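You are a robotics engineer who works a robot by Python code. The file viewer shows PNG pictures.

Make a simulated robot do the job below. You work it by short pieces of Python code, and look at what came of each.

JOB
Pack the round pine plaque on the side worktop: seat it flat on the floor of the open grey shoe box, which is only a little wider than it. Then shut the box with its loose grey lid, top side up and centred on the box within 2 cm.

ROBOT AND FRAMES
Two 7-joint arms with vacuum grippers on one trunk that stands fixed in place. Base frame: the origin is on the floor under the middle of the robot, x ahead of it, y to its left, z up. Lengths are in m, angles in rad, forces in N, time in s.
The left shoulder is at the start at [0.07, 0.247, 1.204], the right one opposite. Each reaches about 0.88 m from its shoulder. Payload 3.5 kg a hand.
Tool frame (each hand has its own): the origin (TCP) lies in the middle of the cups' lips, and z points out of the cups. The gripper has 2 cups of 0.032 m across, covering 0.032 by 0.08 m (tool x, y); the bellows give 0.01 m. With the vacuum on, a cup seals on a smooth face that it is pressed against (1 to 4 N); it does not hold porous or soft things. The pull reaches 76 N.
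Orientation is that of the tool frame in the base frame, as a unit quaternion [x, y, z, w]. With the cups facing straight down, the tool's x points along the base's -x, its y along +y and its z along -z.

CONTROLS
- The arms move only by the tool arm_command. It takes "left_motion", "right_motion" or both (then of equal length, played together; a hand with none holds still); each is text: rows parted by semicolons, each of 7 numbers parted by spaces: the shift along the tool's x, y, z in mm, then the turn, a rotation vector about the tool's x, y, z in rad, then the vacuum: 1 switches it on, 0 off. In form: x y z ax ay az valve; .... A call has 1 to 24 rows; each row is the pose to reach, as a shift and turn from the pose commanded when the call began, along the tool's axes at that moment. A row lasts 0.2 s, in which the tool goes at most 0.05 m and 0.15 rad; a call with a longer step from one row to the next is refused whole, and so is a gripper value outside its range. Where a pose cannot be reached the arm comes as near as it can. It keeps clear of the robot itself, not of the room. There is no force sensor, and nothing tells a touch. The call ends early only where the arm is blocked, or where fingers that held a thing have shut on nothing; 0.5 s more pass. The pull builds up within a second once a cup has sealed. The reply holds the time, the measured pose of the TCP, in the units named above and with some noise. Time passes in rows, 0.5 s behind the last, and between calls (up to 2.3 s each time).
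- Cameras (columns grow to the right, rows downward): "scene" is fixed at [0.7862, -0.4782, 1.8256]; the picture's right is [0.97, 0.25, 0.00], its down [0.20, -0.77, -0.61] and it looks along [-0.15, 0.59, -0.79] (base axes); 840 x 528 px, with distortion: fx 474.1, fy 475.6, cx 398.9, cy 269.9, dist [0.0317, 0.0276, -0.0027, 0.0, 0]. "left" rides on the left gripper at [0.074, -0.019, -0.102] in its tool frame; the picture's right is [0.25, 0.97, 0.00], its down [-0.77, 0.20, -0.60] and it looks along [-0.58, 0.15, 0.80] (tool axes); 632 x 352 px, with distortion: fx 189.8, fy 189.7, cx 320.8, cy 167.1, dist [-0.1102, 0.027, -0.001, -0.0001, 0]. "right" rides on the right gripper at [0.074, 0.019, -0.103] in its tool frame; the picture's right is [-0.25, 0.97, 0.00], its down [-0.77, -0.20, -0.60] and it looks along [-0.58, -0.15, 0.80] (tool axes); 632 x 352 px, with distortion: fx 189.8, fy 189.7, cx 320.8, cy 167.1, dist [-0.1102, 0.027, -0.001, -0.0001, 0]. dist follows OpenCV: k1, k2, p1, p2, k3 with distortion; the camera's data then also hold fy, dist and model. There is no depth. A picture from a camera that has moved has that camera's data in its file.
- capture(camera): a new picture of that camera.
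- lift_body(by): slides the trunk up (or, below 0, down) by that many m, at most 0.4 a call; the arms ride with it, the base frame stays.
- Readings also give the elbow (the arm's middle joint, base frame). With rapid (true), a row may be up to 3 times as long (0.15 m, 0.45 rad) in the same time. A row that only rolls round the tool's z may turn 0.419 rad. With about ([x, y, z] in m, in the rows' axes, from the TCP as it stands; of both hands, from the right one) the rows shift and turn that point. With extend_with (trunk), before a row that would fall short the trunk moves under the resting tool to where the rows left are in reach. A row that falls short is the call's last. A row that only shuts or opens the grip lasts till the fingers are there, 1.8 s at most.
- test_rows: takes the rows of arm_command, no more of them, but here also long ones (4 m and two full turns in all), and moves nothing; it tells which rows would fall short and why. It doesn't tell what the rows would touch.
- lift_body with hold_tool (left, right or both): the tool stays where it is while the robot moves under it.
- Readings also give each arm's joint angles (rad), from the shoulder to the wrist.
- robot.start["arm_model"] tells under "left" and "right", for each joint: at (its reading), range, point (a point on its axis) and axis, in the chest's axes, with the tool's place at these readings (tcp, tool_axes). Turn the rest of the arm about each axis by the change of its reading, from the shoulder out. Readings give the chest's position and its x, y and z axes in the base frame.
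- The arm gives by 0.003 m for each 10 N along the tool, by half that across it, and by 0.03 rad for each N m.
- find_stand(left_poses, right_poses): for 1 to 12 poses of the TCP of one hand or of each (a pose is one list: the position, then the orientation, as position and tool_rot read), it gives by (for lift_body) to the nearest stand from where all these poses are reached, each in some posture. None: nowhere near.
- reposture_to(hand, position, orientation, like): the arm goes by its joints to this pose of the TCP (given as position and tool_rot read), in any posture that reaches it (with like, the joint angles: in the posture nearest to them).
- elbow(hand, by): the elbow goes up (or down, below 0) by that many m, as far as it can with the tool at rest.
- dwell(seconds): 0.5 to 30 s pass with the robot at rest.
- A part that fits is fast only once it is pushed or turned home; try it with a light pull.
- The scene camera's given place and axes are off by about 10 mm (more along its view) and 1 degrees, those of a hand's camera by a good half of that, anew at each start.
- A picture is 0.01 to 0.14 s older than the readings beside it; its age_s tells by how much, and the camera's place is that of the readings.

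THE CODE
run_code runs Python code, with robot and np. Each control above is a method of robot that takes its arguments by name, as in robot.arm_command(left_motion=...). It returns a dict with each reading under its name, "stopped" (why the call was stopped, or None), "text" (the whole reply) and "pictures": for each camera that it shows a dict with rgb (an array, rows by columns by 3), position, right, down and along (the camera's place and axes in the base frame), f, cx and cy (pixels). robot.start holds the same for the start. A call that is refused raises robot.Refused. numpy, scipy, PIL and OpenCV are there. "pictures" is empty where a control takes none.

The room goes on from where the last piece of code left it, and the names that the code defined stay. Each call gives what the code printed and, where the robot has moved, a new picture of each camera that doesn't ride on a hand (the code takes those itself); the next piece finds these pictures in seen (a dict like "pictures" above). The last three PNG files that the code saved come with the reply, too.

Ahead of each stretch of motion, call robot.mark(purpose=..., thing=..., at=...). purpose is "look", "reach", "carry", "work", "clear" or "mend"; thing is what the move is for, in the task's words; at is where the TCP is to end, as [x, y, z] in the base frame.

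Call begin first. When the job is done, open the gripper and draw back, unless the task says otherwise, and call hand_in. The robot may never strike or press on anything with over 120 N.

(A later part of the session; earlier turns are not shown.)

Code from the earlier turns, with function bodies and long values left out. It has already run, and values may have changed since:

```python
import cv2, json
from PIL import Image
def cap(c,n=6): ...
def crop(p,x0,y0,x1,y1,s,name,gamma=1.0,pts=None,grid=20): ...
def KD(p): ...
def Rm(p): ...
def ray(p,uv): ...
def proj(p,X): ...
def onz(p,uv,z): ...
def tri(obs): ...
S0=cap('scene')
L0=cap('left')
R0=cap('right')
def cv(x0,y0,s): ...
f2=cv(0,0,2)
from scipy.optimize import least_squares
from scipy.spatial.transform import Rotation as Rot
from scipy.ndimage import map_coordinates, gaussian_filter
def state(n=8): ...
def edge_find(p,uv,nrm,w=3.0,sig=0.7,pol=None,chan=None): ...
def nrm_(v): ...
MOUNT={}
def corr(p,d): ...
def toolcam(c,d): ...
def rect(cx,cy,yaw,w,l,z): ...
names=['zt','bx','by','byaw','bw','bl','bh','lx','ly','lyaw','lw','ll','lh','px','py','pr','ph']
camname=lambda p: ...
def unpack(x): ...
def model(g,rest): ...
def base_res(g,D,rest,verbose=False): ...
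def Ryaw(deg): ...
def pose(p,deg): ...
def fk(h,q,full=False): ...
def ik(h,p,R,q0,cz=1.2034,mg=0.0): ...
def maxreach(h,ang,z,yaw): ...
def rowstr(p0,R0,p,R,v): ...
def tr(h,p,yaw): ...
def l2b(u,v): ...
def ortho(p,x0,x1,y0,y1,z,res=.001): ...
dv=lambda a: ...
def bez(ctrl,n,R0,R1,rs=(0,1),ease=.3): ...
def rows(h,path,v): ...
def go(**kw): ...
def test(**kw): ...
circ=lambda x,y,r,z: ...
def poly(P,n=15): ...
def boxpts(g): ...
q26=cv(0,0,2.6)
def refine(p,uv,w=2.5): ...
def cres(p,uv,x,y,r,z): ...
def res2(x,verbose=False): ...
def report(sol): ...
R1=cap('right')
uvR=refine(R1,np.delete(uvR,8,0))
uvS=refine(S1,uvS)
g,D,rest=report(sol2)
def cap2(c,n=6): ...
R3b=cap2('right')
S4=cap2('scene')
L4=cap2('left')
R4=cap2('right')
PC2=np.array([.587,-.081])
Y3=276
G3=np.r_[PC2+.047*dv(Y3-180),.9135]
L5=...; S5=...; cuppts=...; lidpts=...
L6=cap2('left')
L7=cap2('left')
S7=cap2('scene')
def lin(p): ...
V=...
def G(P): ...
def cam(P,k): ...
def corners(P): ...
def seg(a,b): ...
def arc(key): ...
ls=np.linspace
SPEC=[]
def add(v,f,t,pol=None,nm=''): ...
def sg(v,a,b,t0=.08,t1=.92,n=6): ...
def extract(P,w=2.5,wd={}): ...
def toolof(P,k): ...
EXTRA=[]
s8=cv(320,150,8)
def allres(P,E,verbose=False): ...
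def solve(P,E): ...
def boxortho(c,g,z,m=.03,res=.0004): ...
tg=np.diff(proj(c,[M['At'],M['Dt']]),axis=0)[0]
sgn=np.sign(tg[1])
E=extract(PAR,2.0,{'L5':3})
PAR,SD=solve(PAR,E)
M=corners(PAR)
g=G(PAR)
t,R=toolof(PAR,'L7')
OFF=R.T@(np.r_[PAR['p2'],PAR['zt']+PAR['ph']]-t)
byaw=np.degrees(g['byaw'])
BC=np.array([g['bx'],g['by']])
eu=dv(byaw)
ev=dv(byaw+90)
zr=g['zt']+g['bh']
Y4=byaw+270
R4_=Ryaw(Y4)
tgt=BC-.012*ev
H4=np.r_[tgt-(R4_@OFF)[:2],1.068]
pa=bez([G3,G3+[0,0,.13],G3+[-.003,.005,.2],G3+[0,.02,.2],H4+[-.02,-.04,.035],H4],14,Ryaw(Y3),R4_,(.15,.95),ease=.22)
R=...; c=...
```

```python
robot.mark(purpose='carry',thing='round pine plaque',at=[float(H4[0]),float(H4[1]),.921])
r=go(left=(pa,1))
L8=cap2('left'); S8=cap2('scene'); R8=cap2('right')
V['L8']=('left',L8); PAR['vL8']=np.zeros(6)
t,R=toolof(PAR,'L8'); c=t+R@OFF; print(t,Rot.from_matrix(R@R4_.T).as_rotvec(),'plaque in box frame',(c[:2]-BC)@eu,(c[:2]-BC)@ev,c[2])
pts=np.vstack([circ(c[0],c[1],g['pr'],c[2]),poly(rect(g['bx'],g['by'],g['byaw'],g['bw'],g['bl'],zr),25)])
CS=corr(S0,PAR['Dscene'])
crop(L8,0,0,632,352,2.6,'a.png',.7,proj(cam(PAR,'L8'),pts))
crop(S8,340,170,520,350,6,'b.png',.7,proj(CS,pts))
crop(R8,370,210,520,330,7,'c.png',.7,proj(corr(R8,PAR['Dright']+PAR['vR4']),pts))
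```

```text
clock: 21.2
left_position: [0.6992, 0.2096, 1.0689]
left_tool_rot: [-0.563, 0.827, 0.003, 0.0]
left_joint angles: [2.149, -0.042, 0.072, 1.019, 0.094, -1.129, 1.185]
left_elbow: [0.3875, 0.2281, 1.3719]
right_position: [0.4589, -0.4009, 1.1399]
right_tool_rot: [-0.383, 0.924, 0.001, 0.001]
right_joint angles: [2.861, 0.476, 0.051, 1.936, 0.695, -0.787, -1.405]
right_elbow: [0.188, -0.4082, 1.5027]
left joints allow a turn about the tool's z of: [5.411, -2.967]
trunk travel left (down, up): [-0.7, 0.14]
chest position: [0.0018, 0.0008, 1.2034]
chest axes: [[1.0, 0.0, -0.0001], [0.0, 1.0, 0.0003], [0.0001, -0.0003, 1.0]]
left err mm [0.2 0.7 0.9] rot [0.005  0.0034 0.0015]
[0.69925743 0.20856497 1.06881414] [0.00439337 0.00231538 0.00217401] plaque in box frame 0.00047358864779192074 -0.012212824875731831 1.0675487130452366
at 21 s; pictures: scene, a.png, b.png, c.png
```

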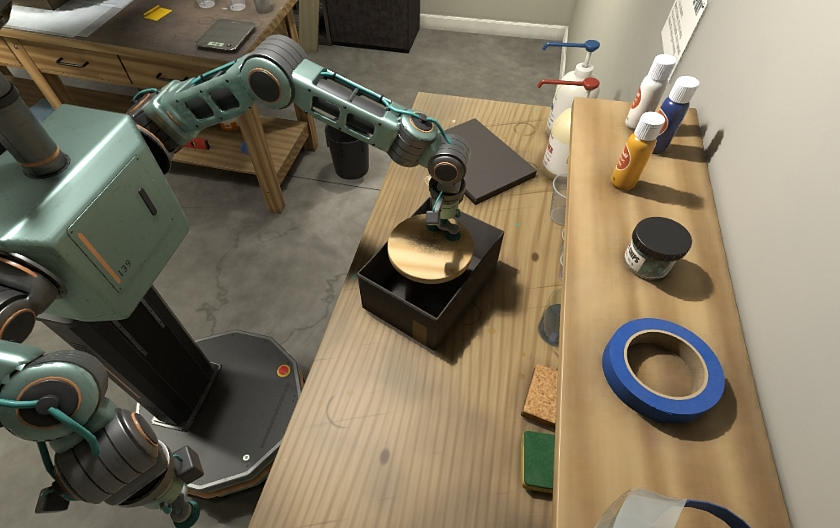

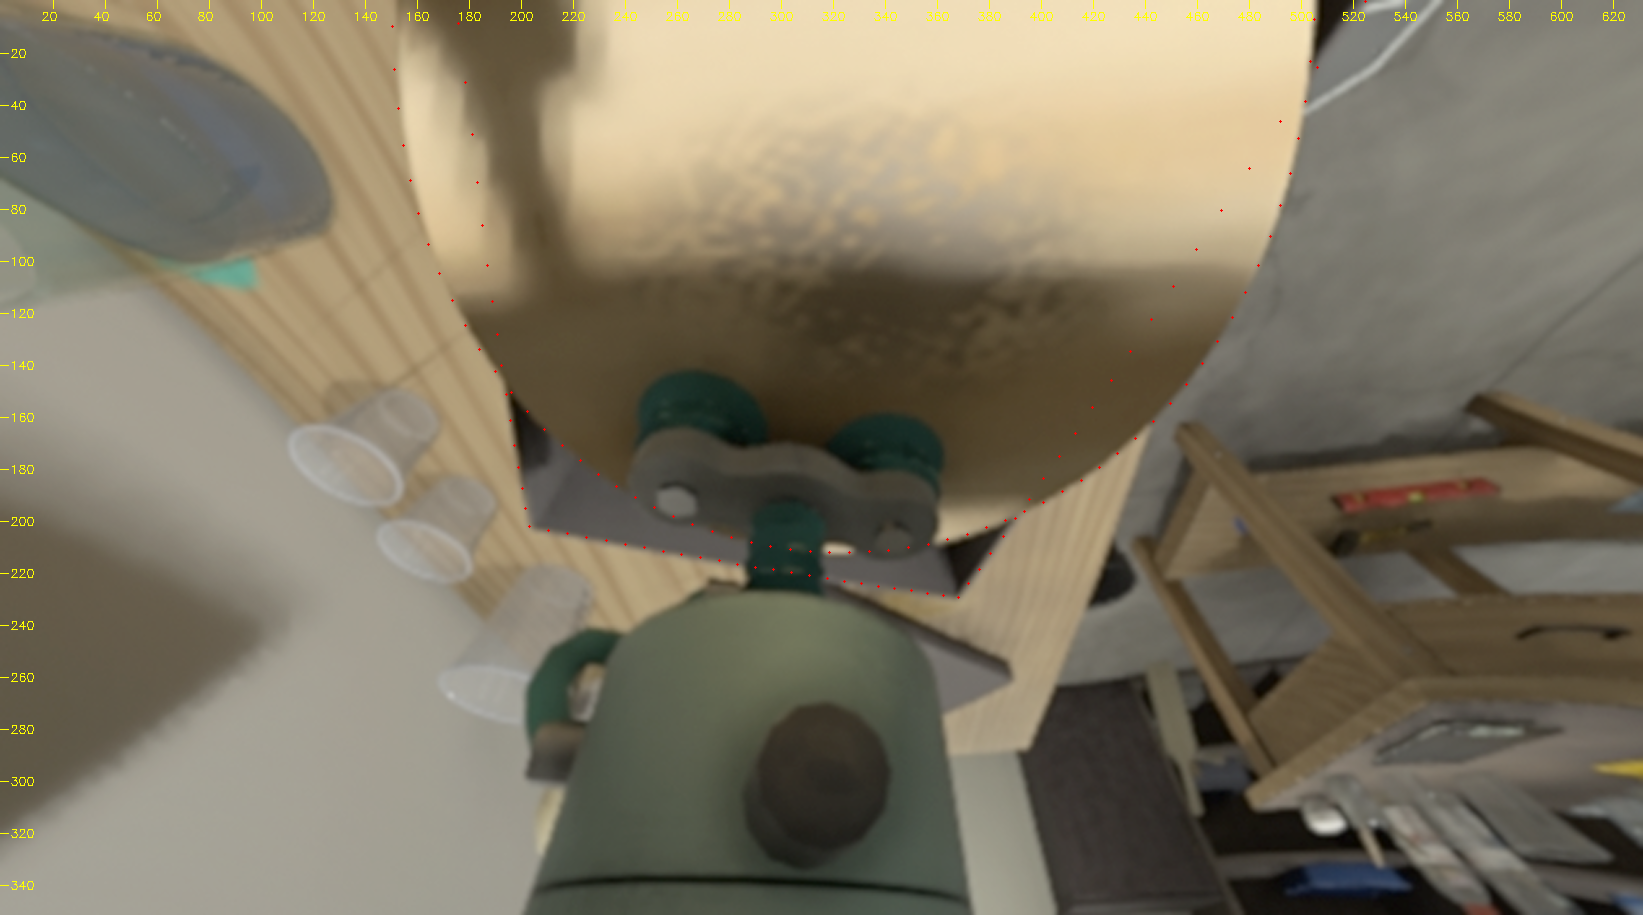

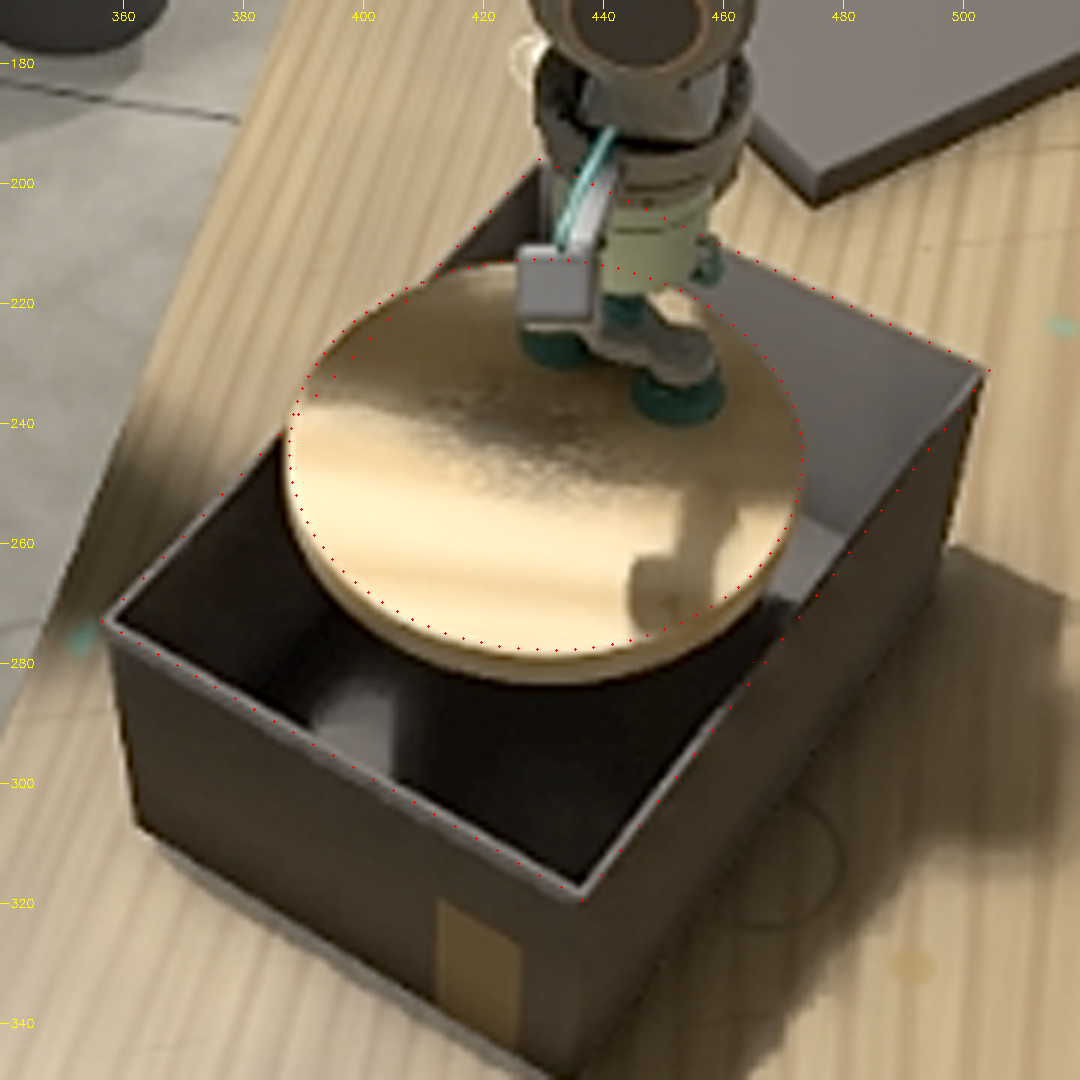

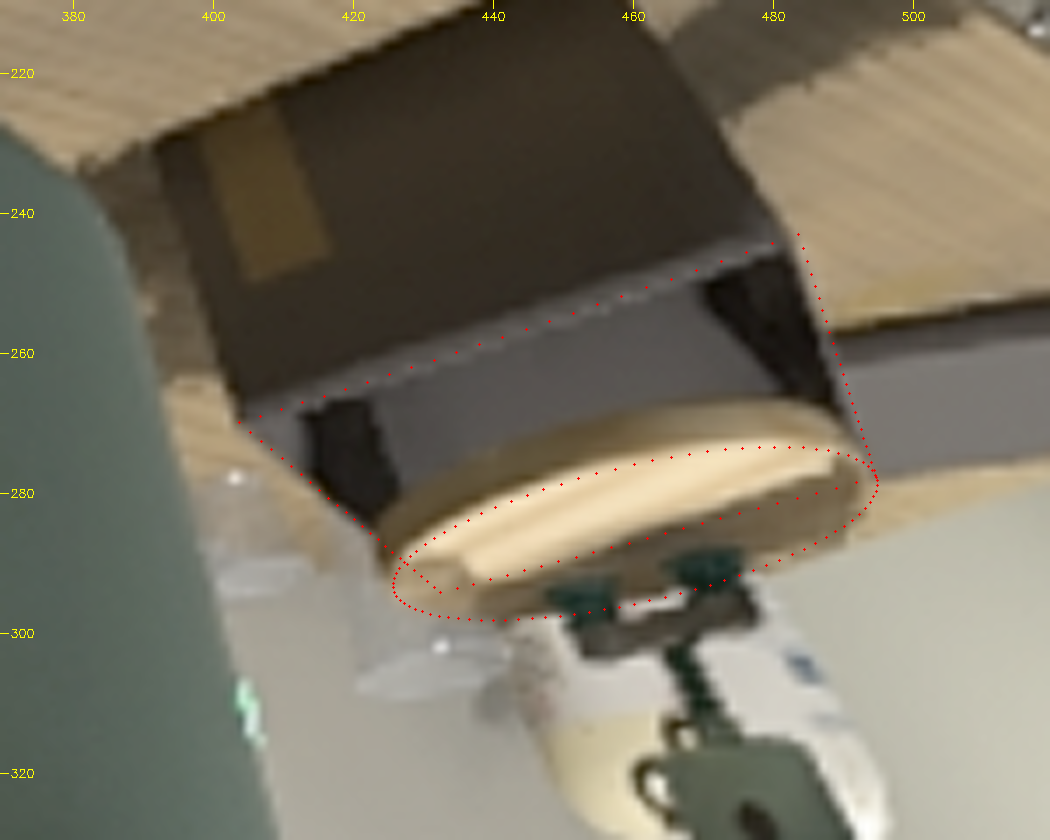

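```python
G4=np.r_[H4[:2],.9185]
pa=[(np.r_[H4[:2],z],R4_) for z in(1.058,1.042,1.022,.999,.975,.953,.937,.927,.922,.9185)]
robot.mark(purpose='carry',thing='round pine plaque',at=[float(v) for v in G4])
r=go(left=(pa,1))
L9=cap2('left'); S9=cap2('scene')
V['L9']=('left',L9); PAR['vL9']=np.zeros(6)
t,R=toolof(PAR,'L9'); c=t+R@OFF; print(t,'plaque in box frame',(c[:2]-BC)@eu,(c[:2]-BC)@ev,c[2])
pts=np.vstack([circ(c[0],c[1],g['pr'],c[2]),poly(rect(g['bx'],g['by'],g['byaw'],g['bw'],g['bl'],zr),25)])
crop(L9,0,0,632,352,2.6,'a.png',.6,proj(cam(PAR,'L9'),pts[:90]))
crop(S9,340,170,520,350,6,'b.png',.7,proj(CS,pts))
```

```text
clock: 23.6
left_position: [0.6986, 0.2079, 0.9222]
left_tool_rot: [-0.563, 0.826, -0.001, -0.001]
left_joint angles: [1.902, -0.038, 0.082, 0.986, 0.103, -0.915, 1.176]
left_elbow: [0.4182, 0.2314, 1.2924]
right_position: [0.4585, -0.4013, 1.1399]
right_tool_rot: [-0.383, 0.924, 0.001, 0.001]
right_joint angles: [2.861, 0.476, 0.051, 1.936, 0.695, -0.787, -1.405]
right_elbow: [0.188, -0.4082, 1.5027]
left joints allow a turn about the tool's z of: [5.411, -2.967]
trunk travel left (down, up): [-0.7, 0.14]
chest position: [0.0014, 0.0004, 1.2035]
chest axes: [[1.0, -0.0001, 0.0003], [0.0001, 1.0, 0.0006], [-0.0003, -0.0006, 1.0]]
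left err mm [-0.4 -1.   3.7] rot [-0.0028  0.0005  0.0026]
[0.69961412 0.20734902 0.92335232] plaque in box frame 0.0012081462282616231 -0.01321496197571699 0.9222651887168206
at 24 s; pictures: scene, a.png, b.png
```

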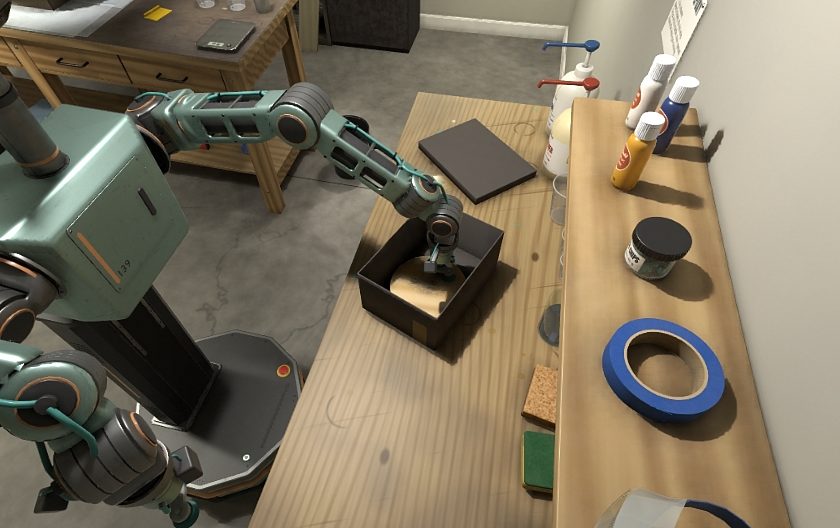

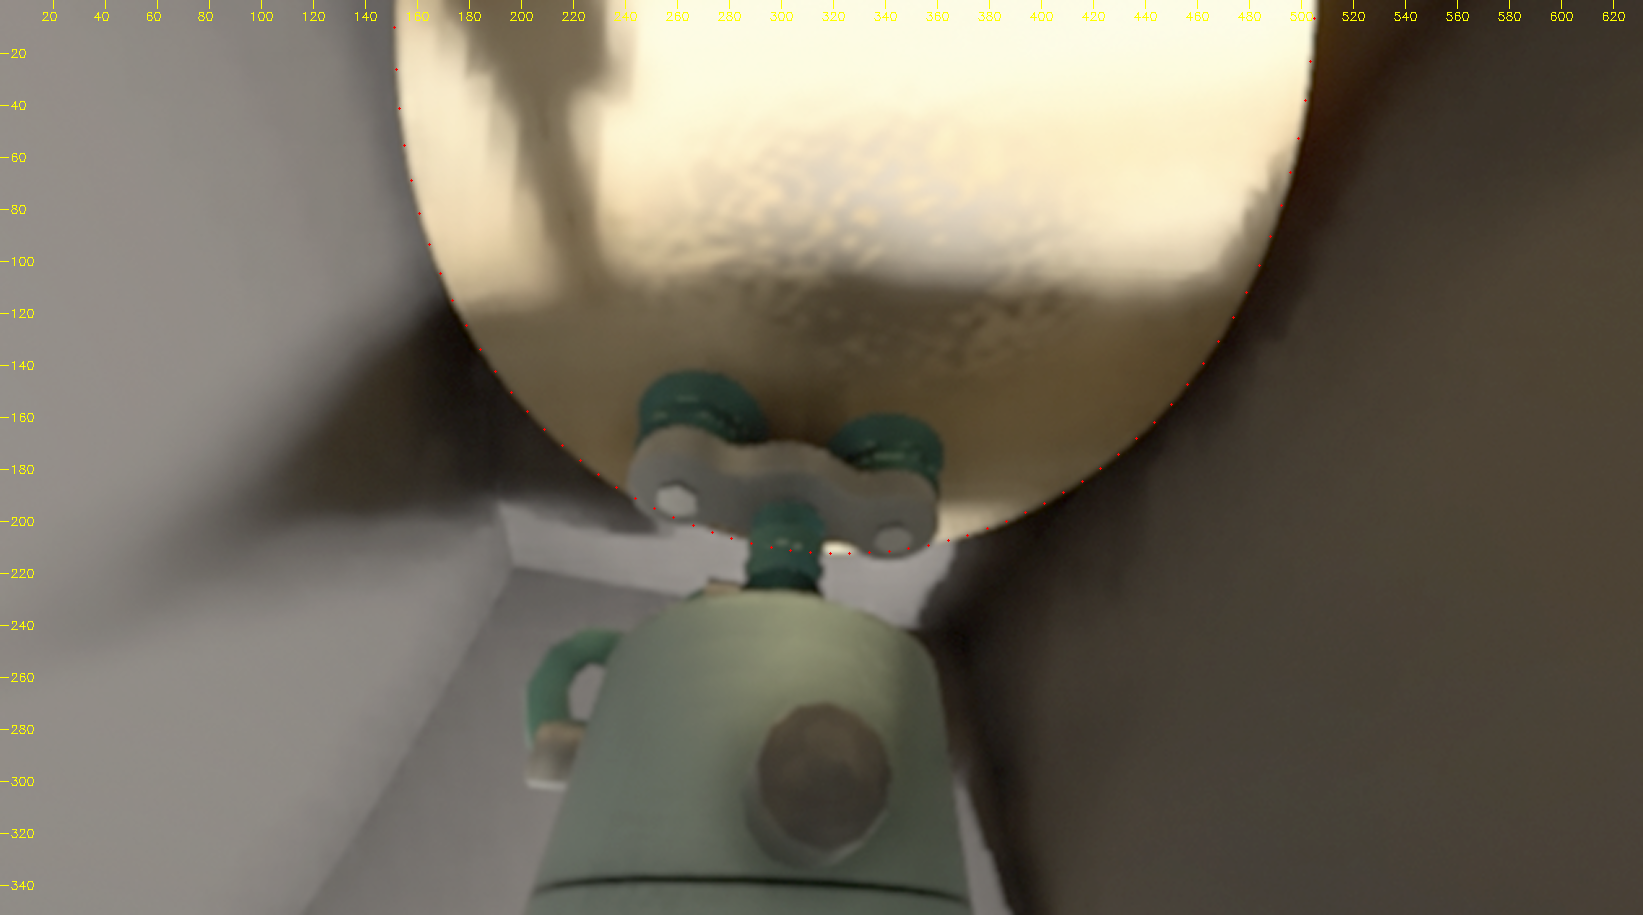

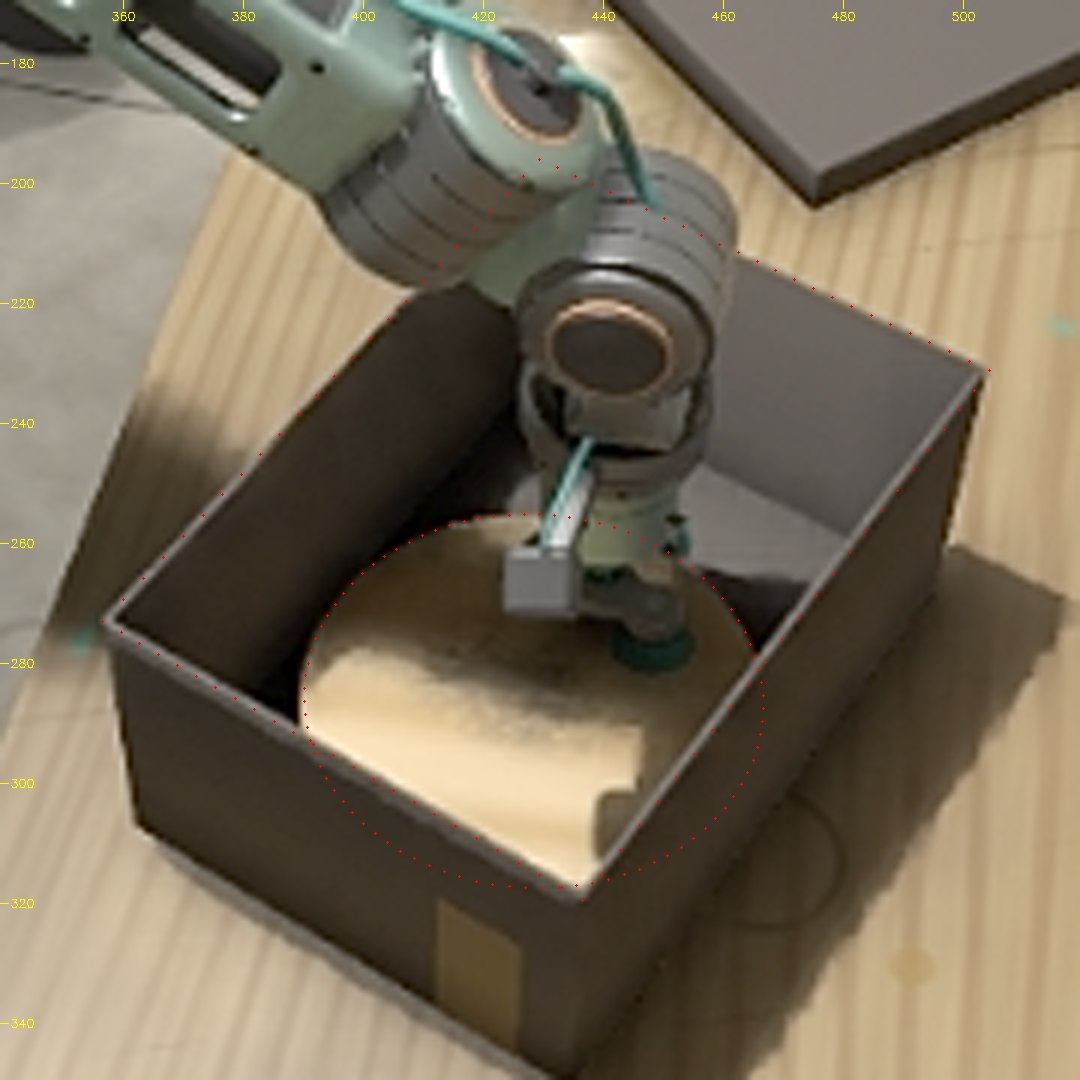

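```python
lyaw=np.degrees(g['lyaw']); Y5=lyaw+180; R5_=Ryaw(Y5)
G5=np.r_[l2b(-.078,.042),g['zt']+g['lh']-.003]; H5=G5+[-.004,-.003,.055]; print(G5,np.linalg.norm(G5[:2]-[.07,.247]))
U4=np.r_[G4[:2]+[-.002,.008],1.062]
pa=[(G4+[0,0,.002],R4_),(G4+[0,0,.003],R4_),(G4+[0,0,.004],R4_)]+bez([G4+[0,0,.004],G4+[0,0,.11],U4],6,R4_,R4_,ease=.3)
pb=bez([U4,U4+[-.01,.07,.04],H5+[0,-.06,.12],H5],13,R4_,R5_,(0,.9),ease=.2)
for p,R in pb: print(p.round(3),round((p[:2]-BC)@ev-g['bl']/2,3),round(p[2]-zr,3))
t=robot.test_rows(left_motion=rows('left',pa+pb+bez([H5,G5],2,R5_,R5_),0))['text']; print(t)
if t.startswith('every'):
    robot.mark(purpose='clear',thing='round pine plaque',at=[float(v) for v in U4])
    r=go(left=(pa,0))
    L10=cap2('left'); S10=cap2('scene'); V['L10']=('left',L10); PAR['vL10']=np.zeros(6)
    crop(L10,0,0,632,352,2.6,'a.png',.6,proj(cam(PAR,'L10'),pts))
```

```text
[0.63392166 0.62093705 0.92158589] 0.676636209117458
[0.696 0.226 1.066] -0.09 0.037
[0.692 0.25  1.074] -0.07 0.045
[0.685 0.288 1.081] -0.037 0.052
[0.677 0.329 1.084] -0.001 0.055
[0.669 0.37  1.084] 0.034 0.055
[0.661 0.412 1.08 ] 0.07 0.052
[0.654 0.453 1.074] 0.105 0.045
[0.647 0.493 1.064] 0.14 0.035
[0.64  0.532 1.05 ] 0.174 0.021
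[0.635 0.569 1.03 ] 0.206 0.001
[0.631 0.598 1.005] 0.232 -0.024
[0.63  0.613 0.985] 0.246 -0.044
[0.63  0.618 0.977] 0.25 -0.052
every row is in reach
clock: 25.9
left_position: [0.6973, 0.2188, 1.0631]
left_tool_rot: [-0.563, 0.826, -0.001, -0.001]
left_joint angles: [2.15, -0.023, 0.084, 1.044, 0.126, -1.105, 1.148]
left_elbow: [0.3848, 0.2349, 1.3733]
right_position: [0.4591, -0.4007, 1.1399]
right_tool_rot: [-0.383, 0.924, 0.001, 0.001]
right_joint angles: [2.861, 0.476, 0.051, 1.936, 0.695, -0.787, -1.405]
right_elbow: [0.188, -0.4082, 1.5027]
left joints allow a turn about the tool's z of: [5.585, -2.967]
trunk travel left (down, up): [-0.7, 0.14]
chest position: [0.002, 0.001, 1.2034]
chest axes: [[1.0, 0.0, -0.0003], [0.0, 1.0, 0.0001], [0.0003, -0.0001, 1.0]]
left err mm [0.3 1.9 1.1] rot [-0.0028  0.0005  0.0026]
at 26 s; pictures: scene, a.png
```

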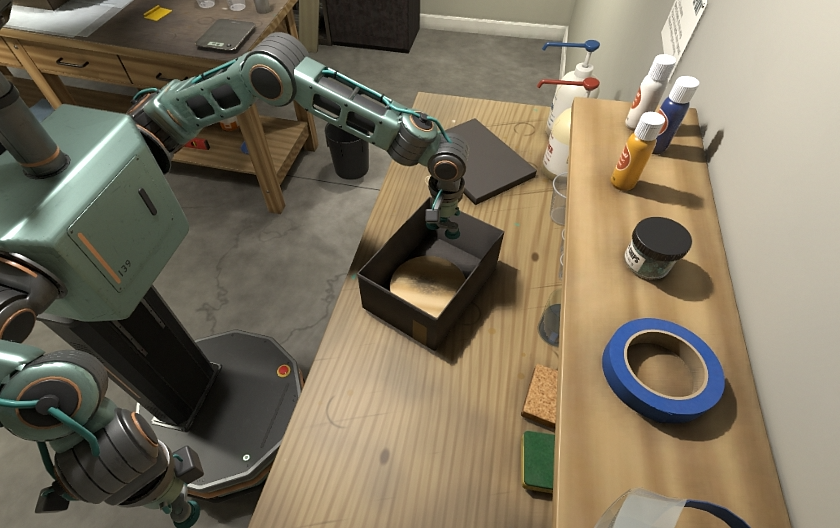

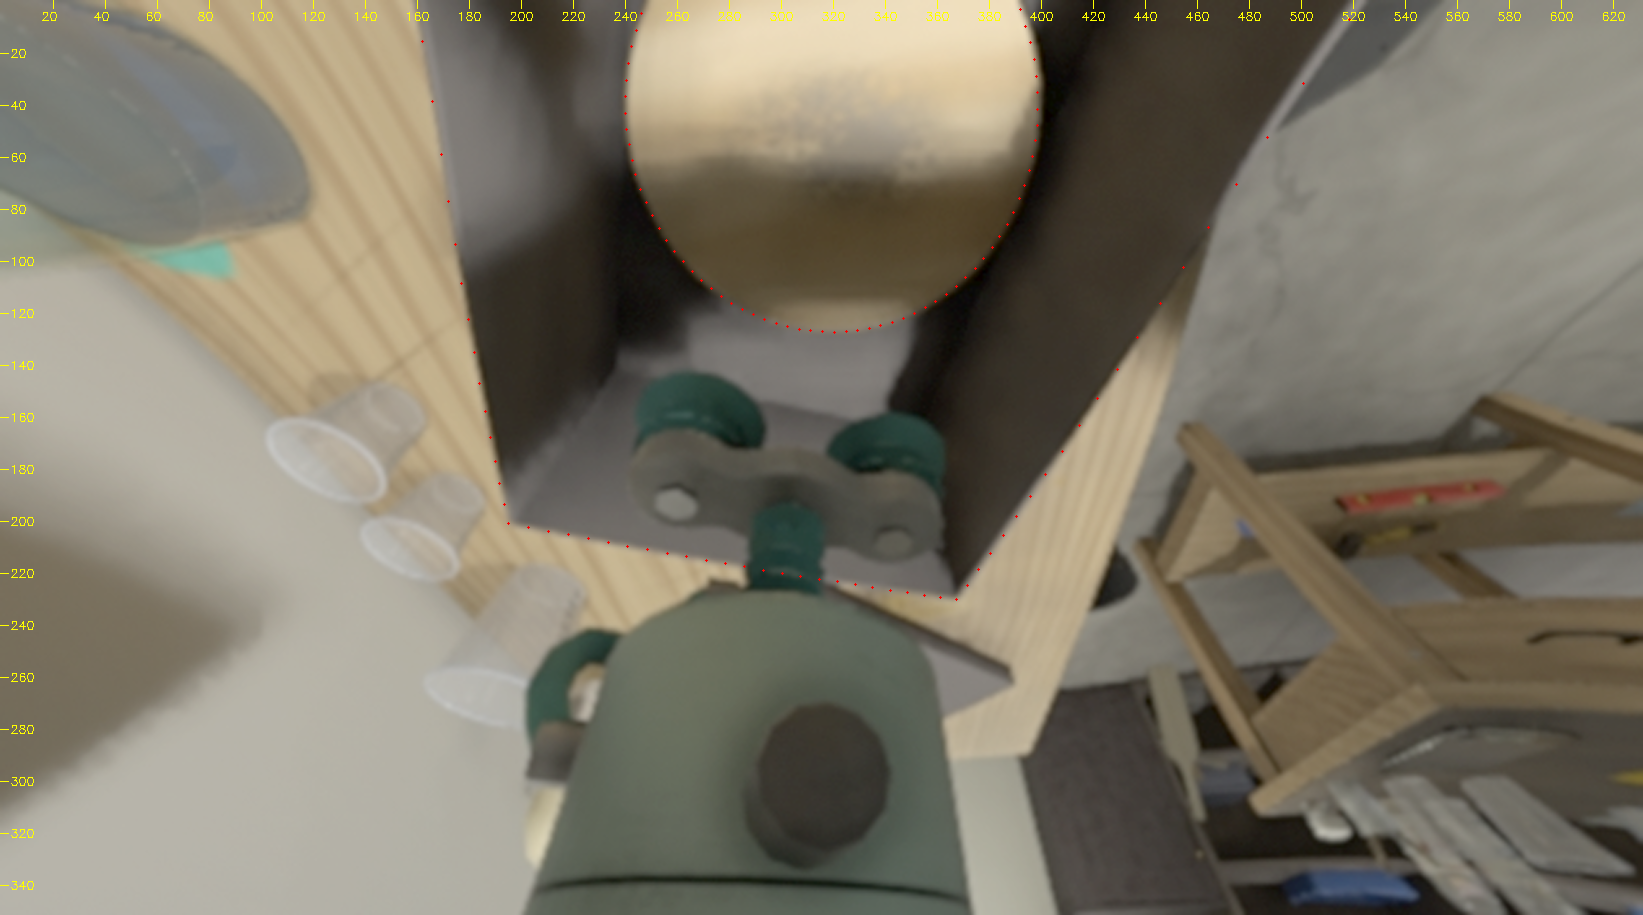

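```python
PLQ=c.copy()
robot.mark(purpose='reach',thing='loose grey lid',at=[float(v) for v in G5])
r=go(left=(pb,0))
L11=cap2('left'); S11=cap2('scene'); V['L11']=('left',L11); PAR['vL11']=np.zeros(6); V['S11']=('scene',S11)
crop(L11,0,0,632,352,2.6,'a.png',.7,proj(cam(PAR,'L11'),lidpts(g)))
crop(S11,340,90,560,360,4.5,'b.png',.7,proj(CS,np.vstack([lidpts(g),pts,cuppts(toolof(PAR,'L11'))])))
```

```text
clock: 29.0
left_position: [0.63, 0.6188, 0.977]
left_tool_rot: [-0.384, 0.923, -0.002, 0.001]
left_joint angles: [1.88, 0.565, -0.246, 0.651, -0.199, -1.173, 0.365]
left_elbow: [0.3635, 0.4439, 1.2679]
right_position: [0.4589, -0.4005, 1.1401]
right_tool_rot: [-0.383, 0.924, 0.001, 0.001]
right_joint angles: [2.861, 0.476, 0.051, 1.936, 0.695, -0.787, -1.405]
right_elbow: [0.188, -0.4082, 1.5027]
left joints allow a turn about the tool's z of: [3.84, -3.491]
trunk travel left (down, up): [-0.7, 0.14]
chest position: [0.0018, 0.0012, 1.2034]
chest axes: [[1.0, 0.0, -0.0001], [0.0, 1.0, -0.0001], [0.0001, 0.0001, 1.0]]
left err mm [0.1 0.9 0.4] rot [-0.0029 -0.0034  0.0058]
at 29 s; pictures: scene, a.png, b.png
```

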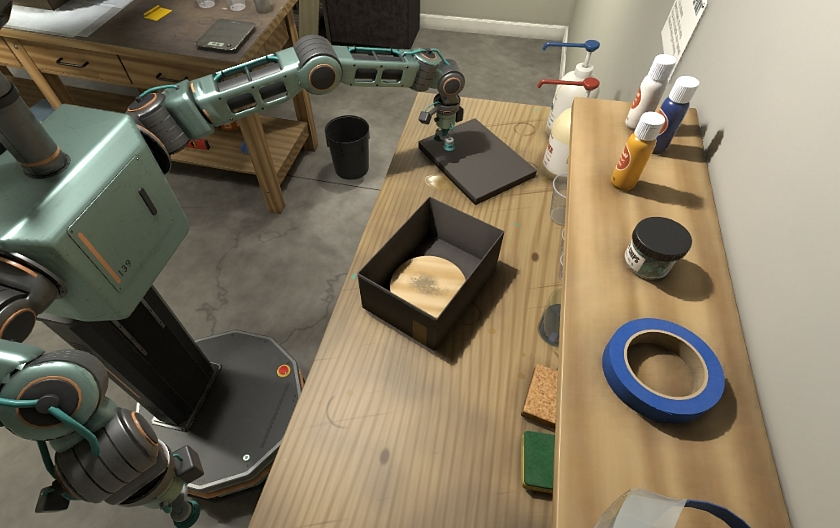

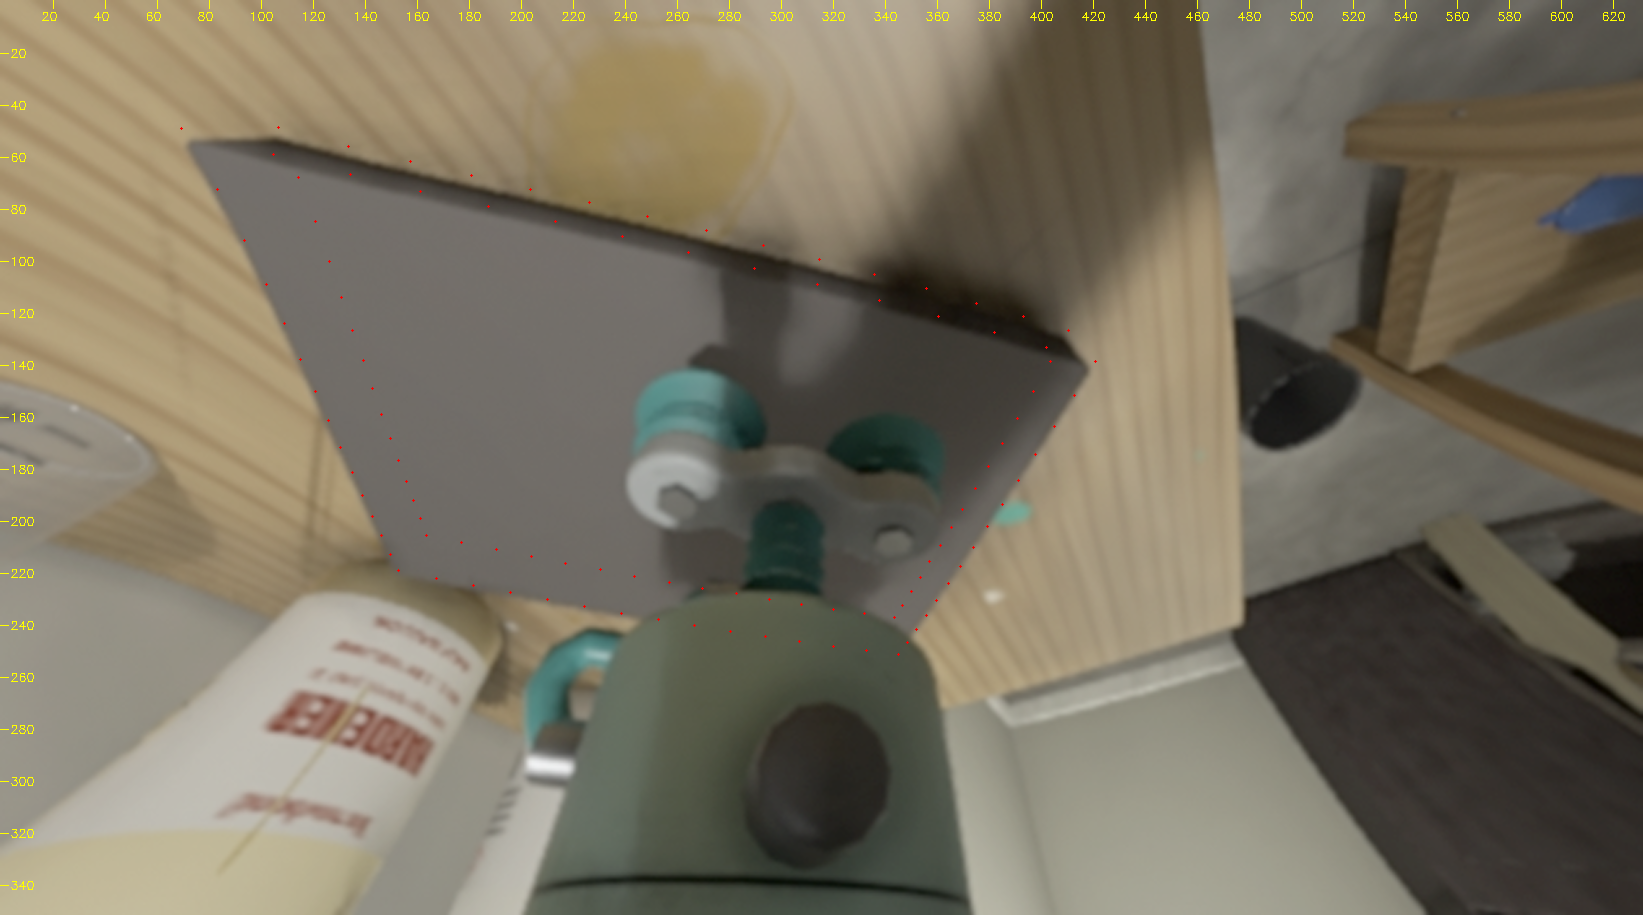

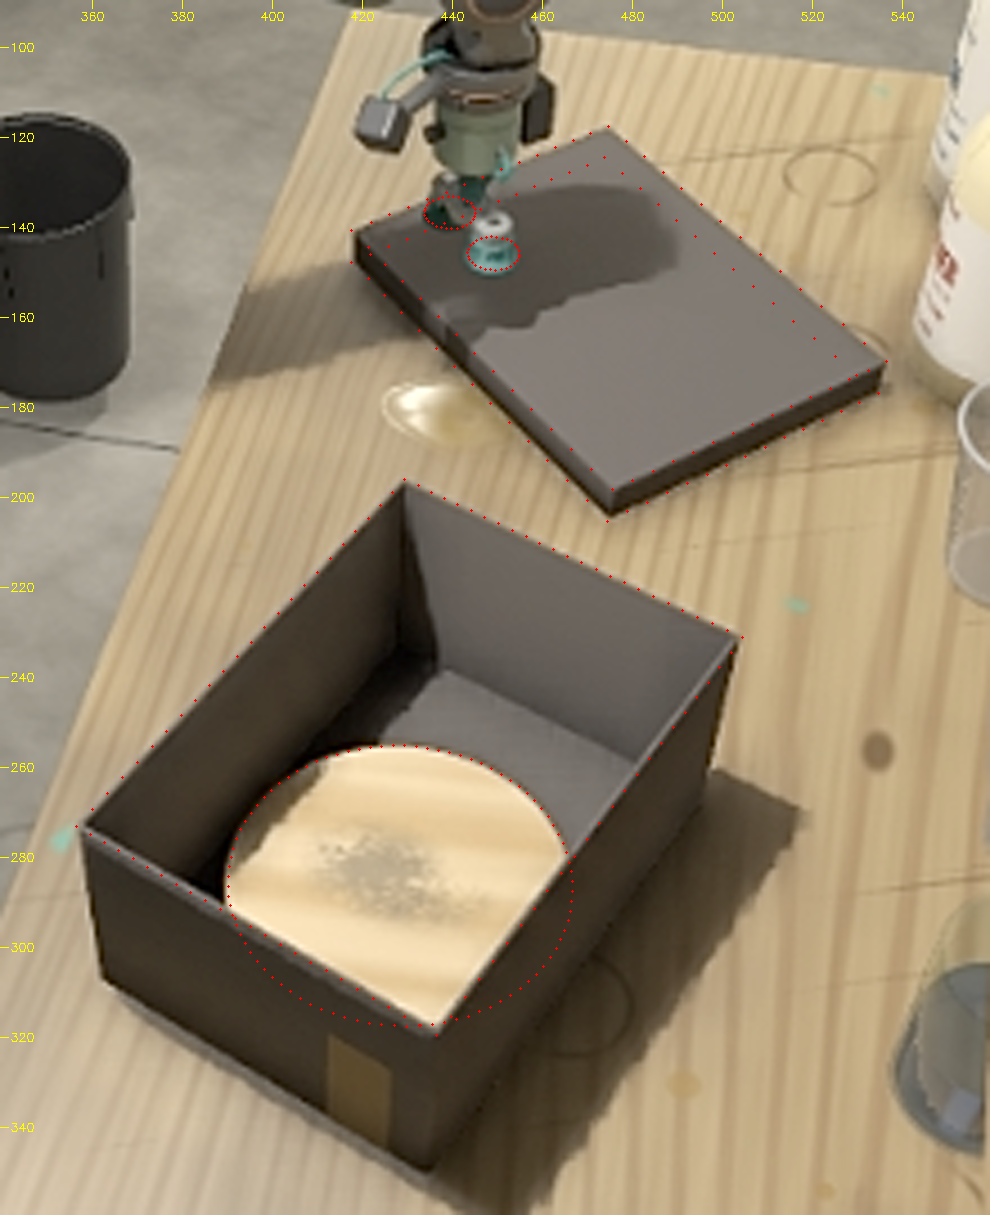

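```python
for a,b,t0,t1,n in[('Ht','Gt',.03,.85,10),('Gt','Ft',.22,.42,5),('Et','Ft',.04,.3,5),('Et','Ft',.5,.75,4),('Hb','Eb',.03,.45,6),('Ht','Et',.1,.45,6),('Ht','Et',.7,.95,4),('Ht','Hb',.15,.7,3),('Et','Eb',.2,.8,3)]: sg('L11',a,b,t0,t1,n)
for a,b,t0,t1,n in[('Ct','Bt',.03,.65,10),('Ct','Dt',.04,.45,6),('Ct','Dt',.85,.96,3),('Dt','At',.04,.42,7)]: sg('L10',a,b,t0,t1,n)
for a,b,t0,t1,n in[('Ct','Bt',.03,.25,4),('Ct','Dt',.04,.45,4),('Dt','At',.04,.15,3)]: sg('L8',a,b,t0,t1,n)
for c_ in D: PAR['b'+c_]=np.zeros(1)
def extract(P,w=2.5,wd={}):
    E=[]; M=corners(P)
    for v,f,t,pol,nm in SPEC:
        c=cam(P,v); uv=proj(c,f(P,M,t)); tg=proj(c,f(P,M,t+1e-3))-uv; n=np.c_[tg[:,1],-tg[:,0]]; n/=np.linalg.norm(n,axis=1,keepdims=True)
        e,st=edge_find(c,uv,n,wd.get(v,w),pol=pol); H,W=c['rgb'].shape[:2]
        gr=c['rgb'].mean(2); a=map_coordinates(gr,(e+2.5*n)[:,::-1].T,order=1,mode='nearest'); b=map_coordinates(gr,(e-2.5*n)[:,::-1].T,order=1,mode='nearest')
        ok=(st>2.0)&(e[:,0]>3)&(e[:,0]<W-4)&(e[:,1]>3)&(e[:,1]<H-4)
        if ok.any(): E.append((v,f,t[ok],e[ok],n[ok],nm,((a-b)/(a+b))[ok]))
    return E
def allres(P,E,verbose=False):
    M=corners(P); C={k:cam(P,k) for k in V}; r=[]
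    for v,f,t,e,n,nm,ct in E:
        d=((proj(C[v],f(P,M,t))-e)*n).sum(1)-P['b'+V[v][0]][0]*ct; r.append(d/.35)
        if verbose and (verbose is True or v in verbose): print(v,nm,d.round(1))
    r.append(base_res(G(P),{c:P['D'+c] for c in D},P['rest'])*.6)
    for k in V:
        if 'v'+k in P: r.append(P['v'+k]/np.array([.0007]*3+[.003]*3))
    for f in EXTRA: r.append(f(P,C))
    r.append((P['wt']-.003)/.001)
    for c in D: r.append(P['b'+c]/1.0)
    return np.concatenate(r)
s45=cv(340,90,4.5)
EXTRA.append(lambda P,C:np.r_[(proj(C['L11'],corners(P)['w2'])[0]-q26(994,596))/.5,(proj(C['S4'],toolof(P,'L11')[0]+toolof(P,'L11')[1]@[0,-.024,-.0005])[0]-s45(492,257))/.5])
E=extract(PAR,2.0,{'L11':4.5}); PAR,SD=solve(PAR,E)
E=extract(PAR,2.0); PAR,SD=solve(PAR,E); allres(PAR,E,['L11','L10','L8','L5','S4'])
for k in PAR:
    if k!='rest': print(k,PAR[k].round(4),SD[k].round(4) if len(SD[k])<3 else '')
g=G(PAR); crop(L11,0,0,632,352,2.6,'a.png',.7,proj(cam(PAR,'L11'),lidpts(g)))
```

```text
S4 AtDt [0.2 0.  0.  0.  0.3 0.6]
S4 DtCt [-0.6 -0.5  0.7  0.1 -0.1 -0.2]
S4 AtAb [-0.1 -0.   0.   0.2  0.2  0.1]
S4 EtFt [-0.2  0.  -0.  -0.  -0.  -0. ]
S4 FtGt [ 0.   0.   0.  -0.2 -0.   0.1]
S4 HbGb [-0.1 -0.1 -0.   0.1  0.1  0.1]
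S4 HtGt [-0.1 -0.1 -0.  -0.  -0.  -0. ]
S4 HtEt [ 0.   0.  -0.1 -0.1 -0.2 -0.1]
S4 HbEb [ 0.   0.  -0.   0.1 -0.2  0. ]
S4 CtCb [0.1 0.2 0.2 0.1]
S4 plq [-0.  -0.2 -0.1 -0.2 -0.1 -0.  -0.1  0.1 -0.1 -0.  -0.  -0.  -0.1 -0.2
 -0.2 -0.5 -0.2 -0.1 -0.2  0.1 -0.1 -0.1 -0.1 -0.1]
L5 BtCt [ 0.1 -0.  -0.   0.2  1.  -0. ]
L5 CtDt [-0.1 -0.1 -0.1  0.   0.2 -0.3]
L5 BtAt [ 0.3  0.2 -0.4 -0.1 -0.1  0.2]
L5 AiDi [ 0.4  0.5 -0.1 -0.4 -0.4]
L5 AtDt [-0.1 -0.1 -0.2 -0.5]
L11 HtGt [ 0.   0.3  0.3  0.   0.   0.1 -0.1 -0.   0.   0. ]
L11 GtFt [-0.3 -0.2 -0.2  0.1  0.1]
L11 EtFt [-0.1 -0.1 -0.3 -0.2  0.1]
L11 EtFt [-0.   0.   0.1  0.1]
L11 HbEb [ 0.1  0.1  0.3 -0.1  0.2  0. ]
L11 HtEt [-0.4 -0.4 -0.6 -0.6 -0.5 -0.5]
L11 HtEt [-0.8  0.3  0.  -0. ]
L11 HtHb [0.8 0.4 0.5]
L11 EtEb [-0.4 -0.3 -0.1]
L10 CtBt [ 0.4 -0.1 -0.2 -0.1 -0.1  0.1 -0.4  0.1  0.2]
L10 CtDt [-0.   0.2  0.2 -0.1  0.2  0. ]
L10 CtDt [-0.5 -0.3  0. ]
L10 DtAt [-0.  -0.1 -0.3 -0.4 -0.1  0.7  0.5]
L8 CtBt [ 0.3 -0.3 -0.1  0. ]
L8 CtDt [ 0.1  0.1 -0.1 -0. ]
L8 DtAt [-0.  0.  0.]
zt [0.8994] [0.0009]
bx [0.6849] [0.0004]
by [0.178] [0.0006]
byaw [-0.3772] [0.0019]
bw [0.1991] [0.0004]
bl [0.2787] [0.0006]
bh [0.1293] [0.0007]
lx [0.72] [0.0009]
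ly [0.6466] [0.001]
lyaw [0.7817] [0.0025]
lw [0.21] [0.0006]
ll [0.2897] [0.0007]
lh [0.0253] [0.0005]
px [0.7699] [0.0009]
py [-0.1681] [0.0009]
pr [0.089] [0.0002]
ph [0.0178] [0.0008]
Dscene [ 0.0017  0.0005  0.0064 -0.003  -0.011   0.0206] 
Dleft [ 0.0085 -0.004   0.0019 -0.0053  0.0109  0.001 ] 
Dright [ 0.0014  0.0031  0.0072 -0.0086 -0.0021 -0.0009] 
p2 [ 0.5848 -0.0813] [0.0005 0.0006]
wt [0.0027] [0.0003]
vL0 [ 0.0004  0.0003 -0.0003 -0.0003 -0.0008  0.0004] 
vL4 [ 0.      0.0001 -0.0001 -0.0005 -0.0013 -0.0009] 
vL5 [-0.0011 -0.0002  0.0002  0.0012  0.003  -0.0011] 
vL6 [-0.0005 -0.0003  0.0006 -0.0014 -0.0034  0.0012] 
vL7 [-0.      0.0003 -0.0003 -0.0004 -0.0003 -0.0002] 
vR0 [-0.0001 -0.0001 -0.0001 -0.0005 -0.0002 -0.0006] 
vR1 [-0.0001 -0.0006 -0.0005  0.0032  0.004   0.0038] 
vR4 [-0.      0.0002  0.0001 -0.003   0.0003 -0.0009] 
vR3b [ 0.0007  0.0005 -0.      0.0017  0.001  -0.0008] 
vL8 [-0.     -0.0004  0.0002  0.0013  0.      0.0009] 
vL9 [-0. -0.  0. -0.  0.  0.] 
vL10 [-0.0005 -0.0003  0.0003 -0.0014  0.0009  0.0009] 
vL11 [ 0.0002 -0.0007 -0.0001  0.0028  0.0008  0.0004] 
bscene [0.3432] [0.139]
bleft [0.8404] [0.1676]
bright [-0.0627] [0.1709]
at 29 s; pictures: a.png
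```

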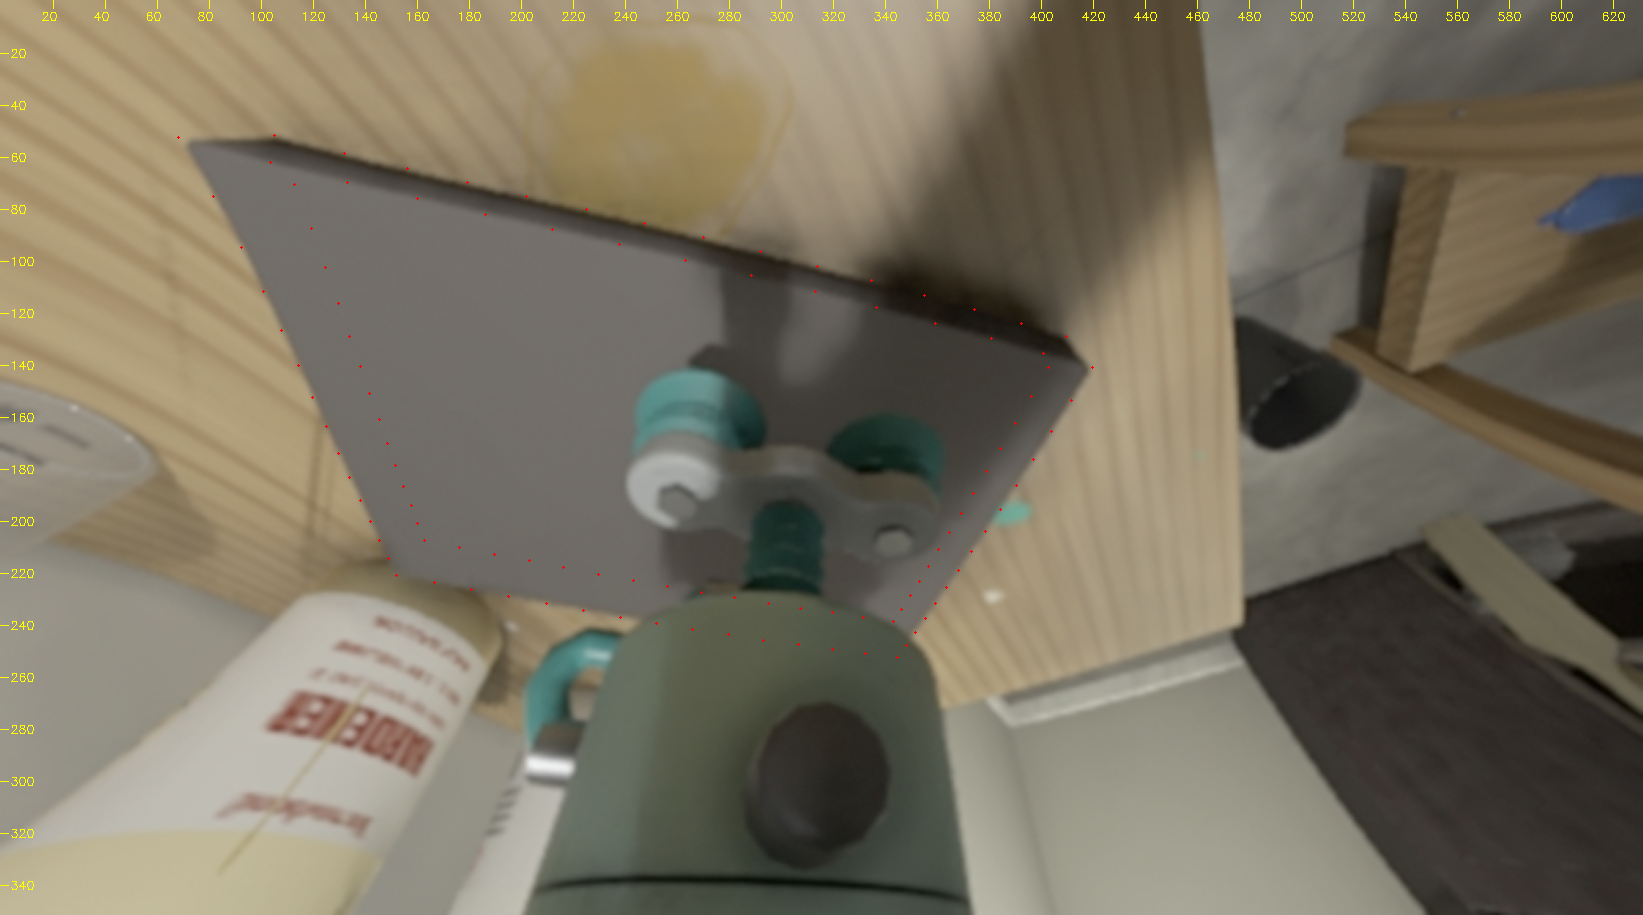

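```python
G5=np.r_[l2b(-.079,.042),g['zt']+g['lh']-.004]; print(G5,np.linalg.norm(G5[:2]-[.07,.247]))
pa=[(G5+np.r_[(H5-G5)[:2]*k,z],R5_) for k,z in((.6,.041),(.2,.02),(0,.007),(0,0),(0,0),(0,0))]
t=robot.test_rows(left_motion=rows('left',pa,0))['text']; print(t)
if t.startswith('every'):
    robot.mark(purpose='reach',thing='loose grey lid',at=[float(v) for v in G5])
    r=go(left=(pa,[0,0,1,1,1,1]))
    L12=cap2('left'); S12=cap2('scene'); V['L12']=('left',L12); PAR['vL12']=np.zeros(6); CS=corr(S0,PAR['Dscene'])
    crop(L12,0,0,632,352,2.6,'a.png',.7,proj(cam(PAR,'L12'),lidpts(g)))
    crop(S12,400,80,600,230,6,'b.png',.7,proj(CS,np.vstack([lidpts(g)])))
    print('pump tips',tri([(CS,f2(1077,170)),(cam(PAR,'L0'),f2(781,530))]),tri([(CS,f2(1087,97)),(cam(PAR,'L0'),f2(891,537))]))
    print('bottle foot',onz(cam(PAR,'L11'),[q26(320,575),q26(365,560),q26(480,600)],g['zt']), corners(PAR)['Gt'])
```

```text
[0.63431364 0.6207647  0.9206676 ] 0.6768677373853567
every row is in reach
clock: 30.2
left_position: [0.6345, 0.6209, 0.9256]
left_tool_rot: [-0.382, 0.924, 0.0, 0.001]
left_joint angles: [1.707, 0.585, -0.147, 0.506, -0.185, -1.173, 0.354]
left_elbow: [0.3664, 0.447, 1.2123]
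right_position: [0.4585, -0.4018, 1.1388]
right_tool_rot: [-0.383, 0.924, 0.001, 0.001]
right_joint angles: [2.861, 0.476, 0.051, 1.936, 0.695, -0.787, -1.405]
right_elbow: [0.188, -0.4082, 1.5027]
left joints allow a turn about the tool's z of: [3.665, -3.316]
trunk travel left (down, up): [-0.7, 0.14]
chest position: [0.0004, -0.002, 1.2035]
chest axes: [[1.0, 0.0, 0.0007], [0.0, 1.0, 0.0012], [-0.0007, -0.0012, 1.0]]
left err mm [0.2 0.1 4.9] rot [ 0.0008 -0.0018  0.0014]
pump tips (array([0.84890004, 0.65461246, 1.15409066]), [array([ 0. , -0.1]), array([-0.1, -0.1])]) (array([0.84927415, 0.83159916, 1.1527965 ]), [array([ 0. , -0.2]), array([-0.1, -0.1])])
bottle foot [[0.99962135 0.60195777 0.899364  ]
 [0.95302462 0.6090615  0.899364  ]
 [0.92008498 0.67253151 0.899364  ]] [0.89653749 0.61774464 0.9246676 ]
at 30 s; pictures: scene, a.png, b.png
```

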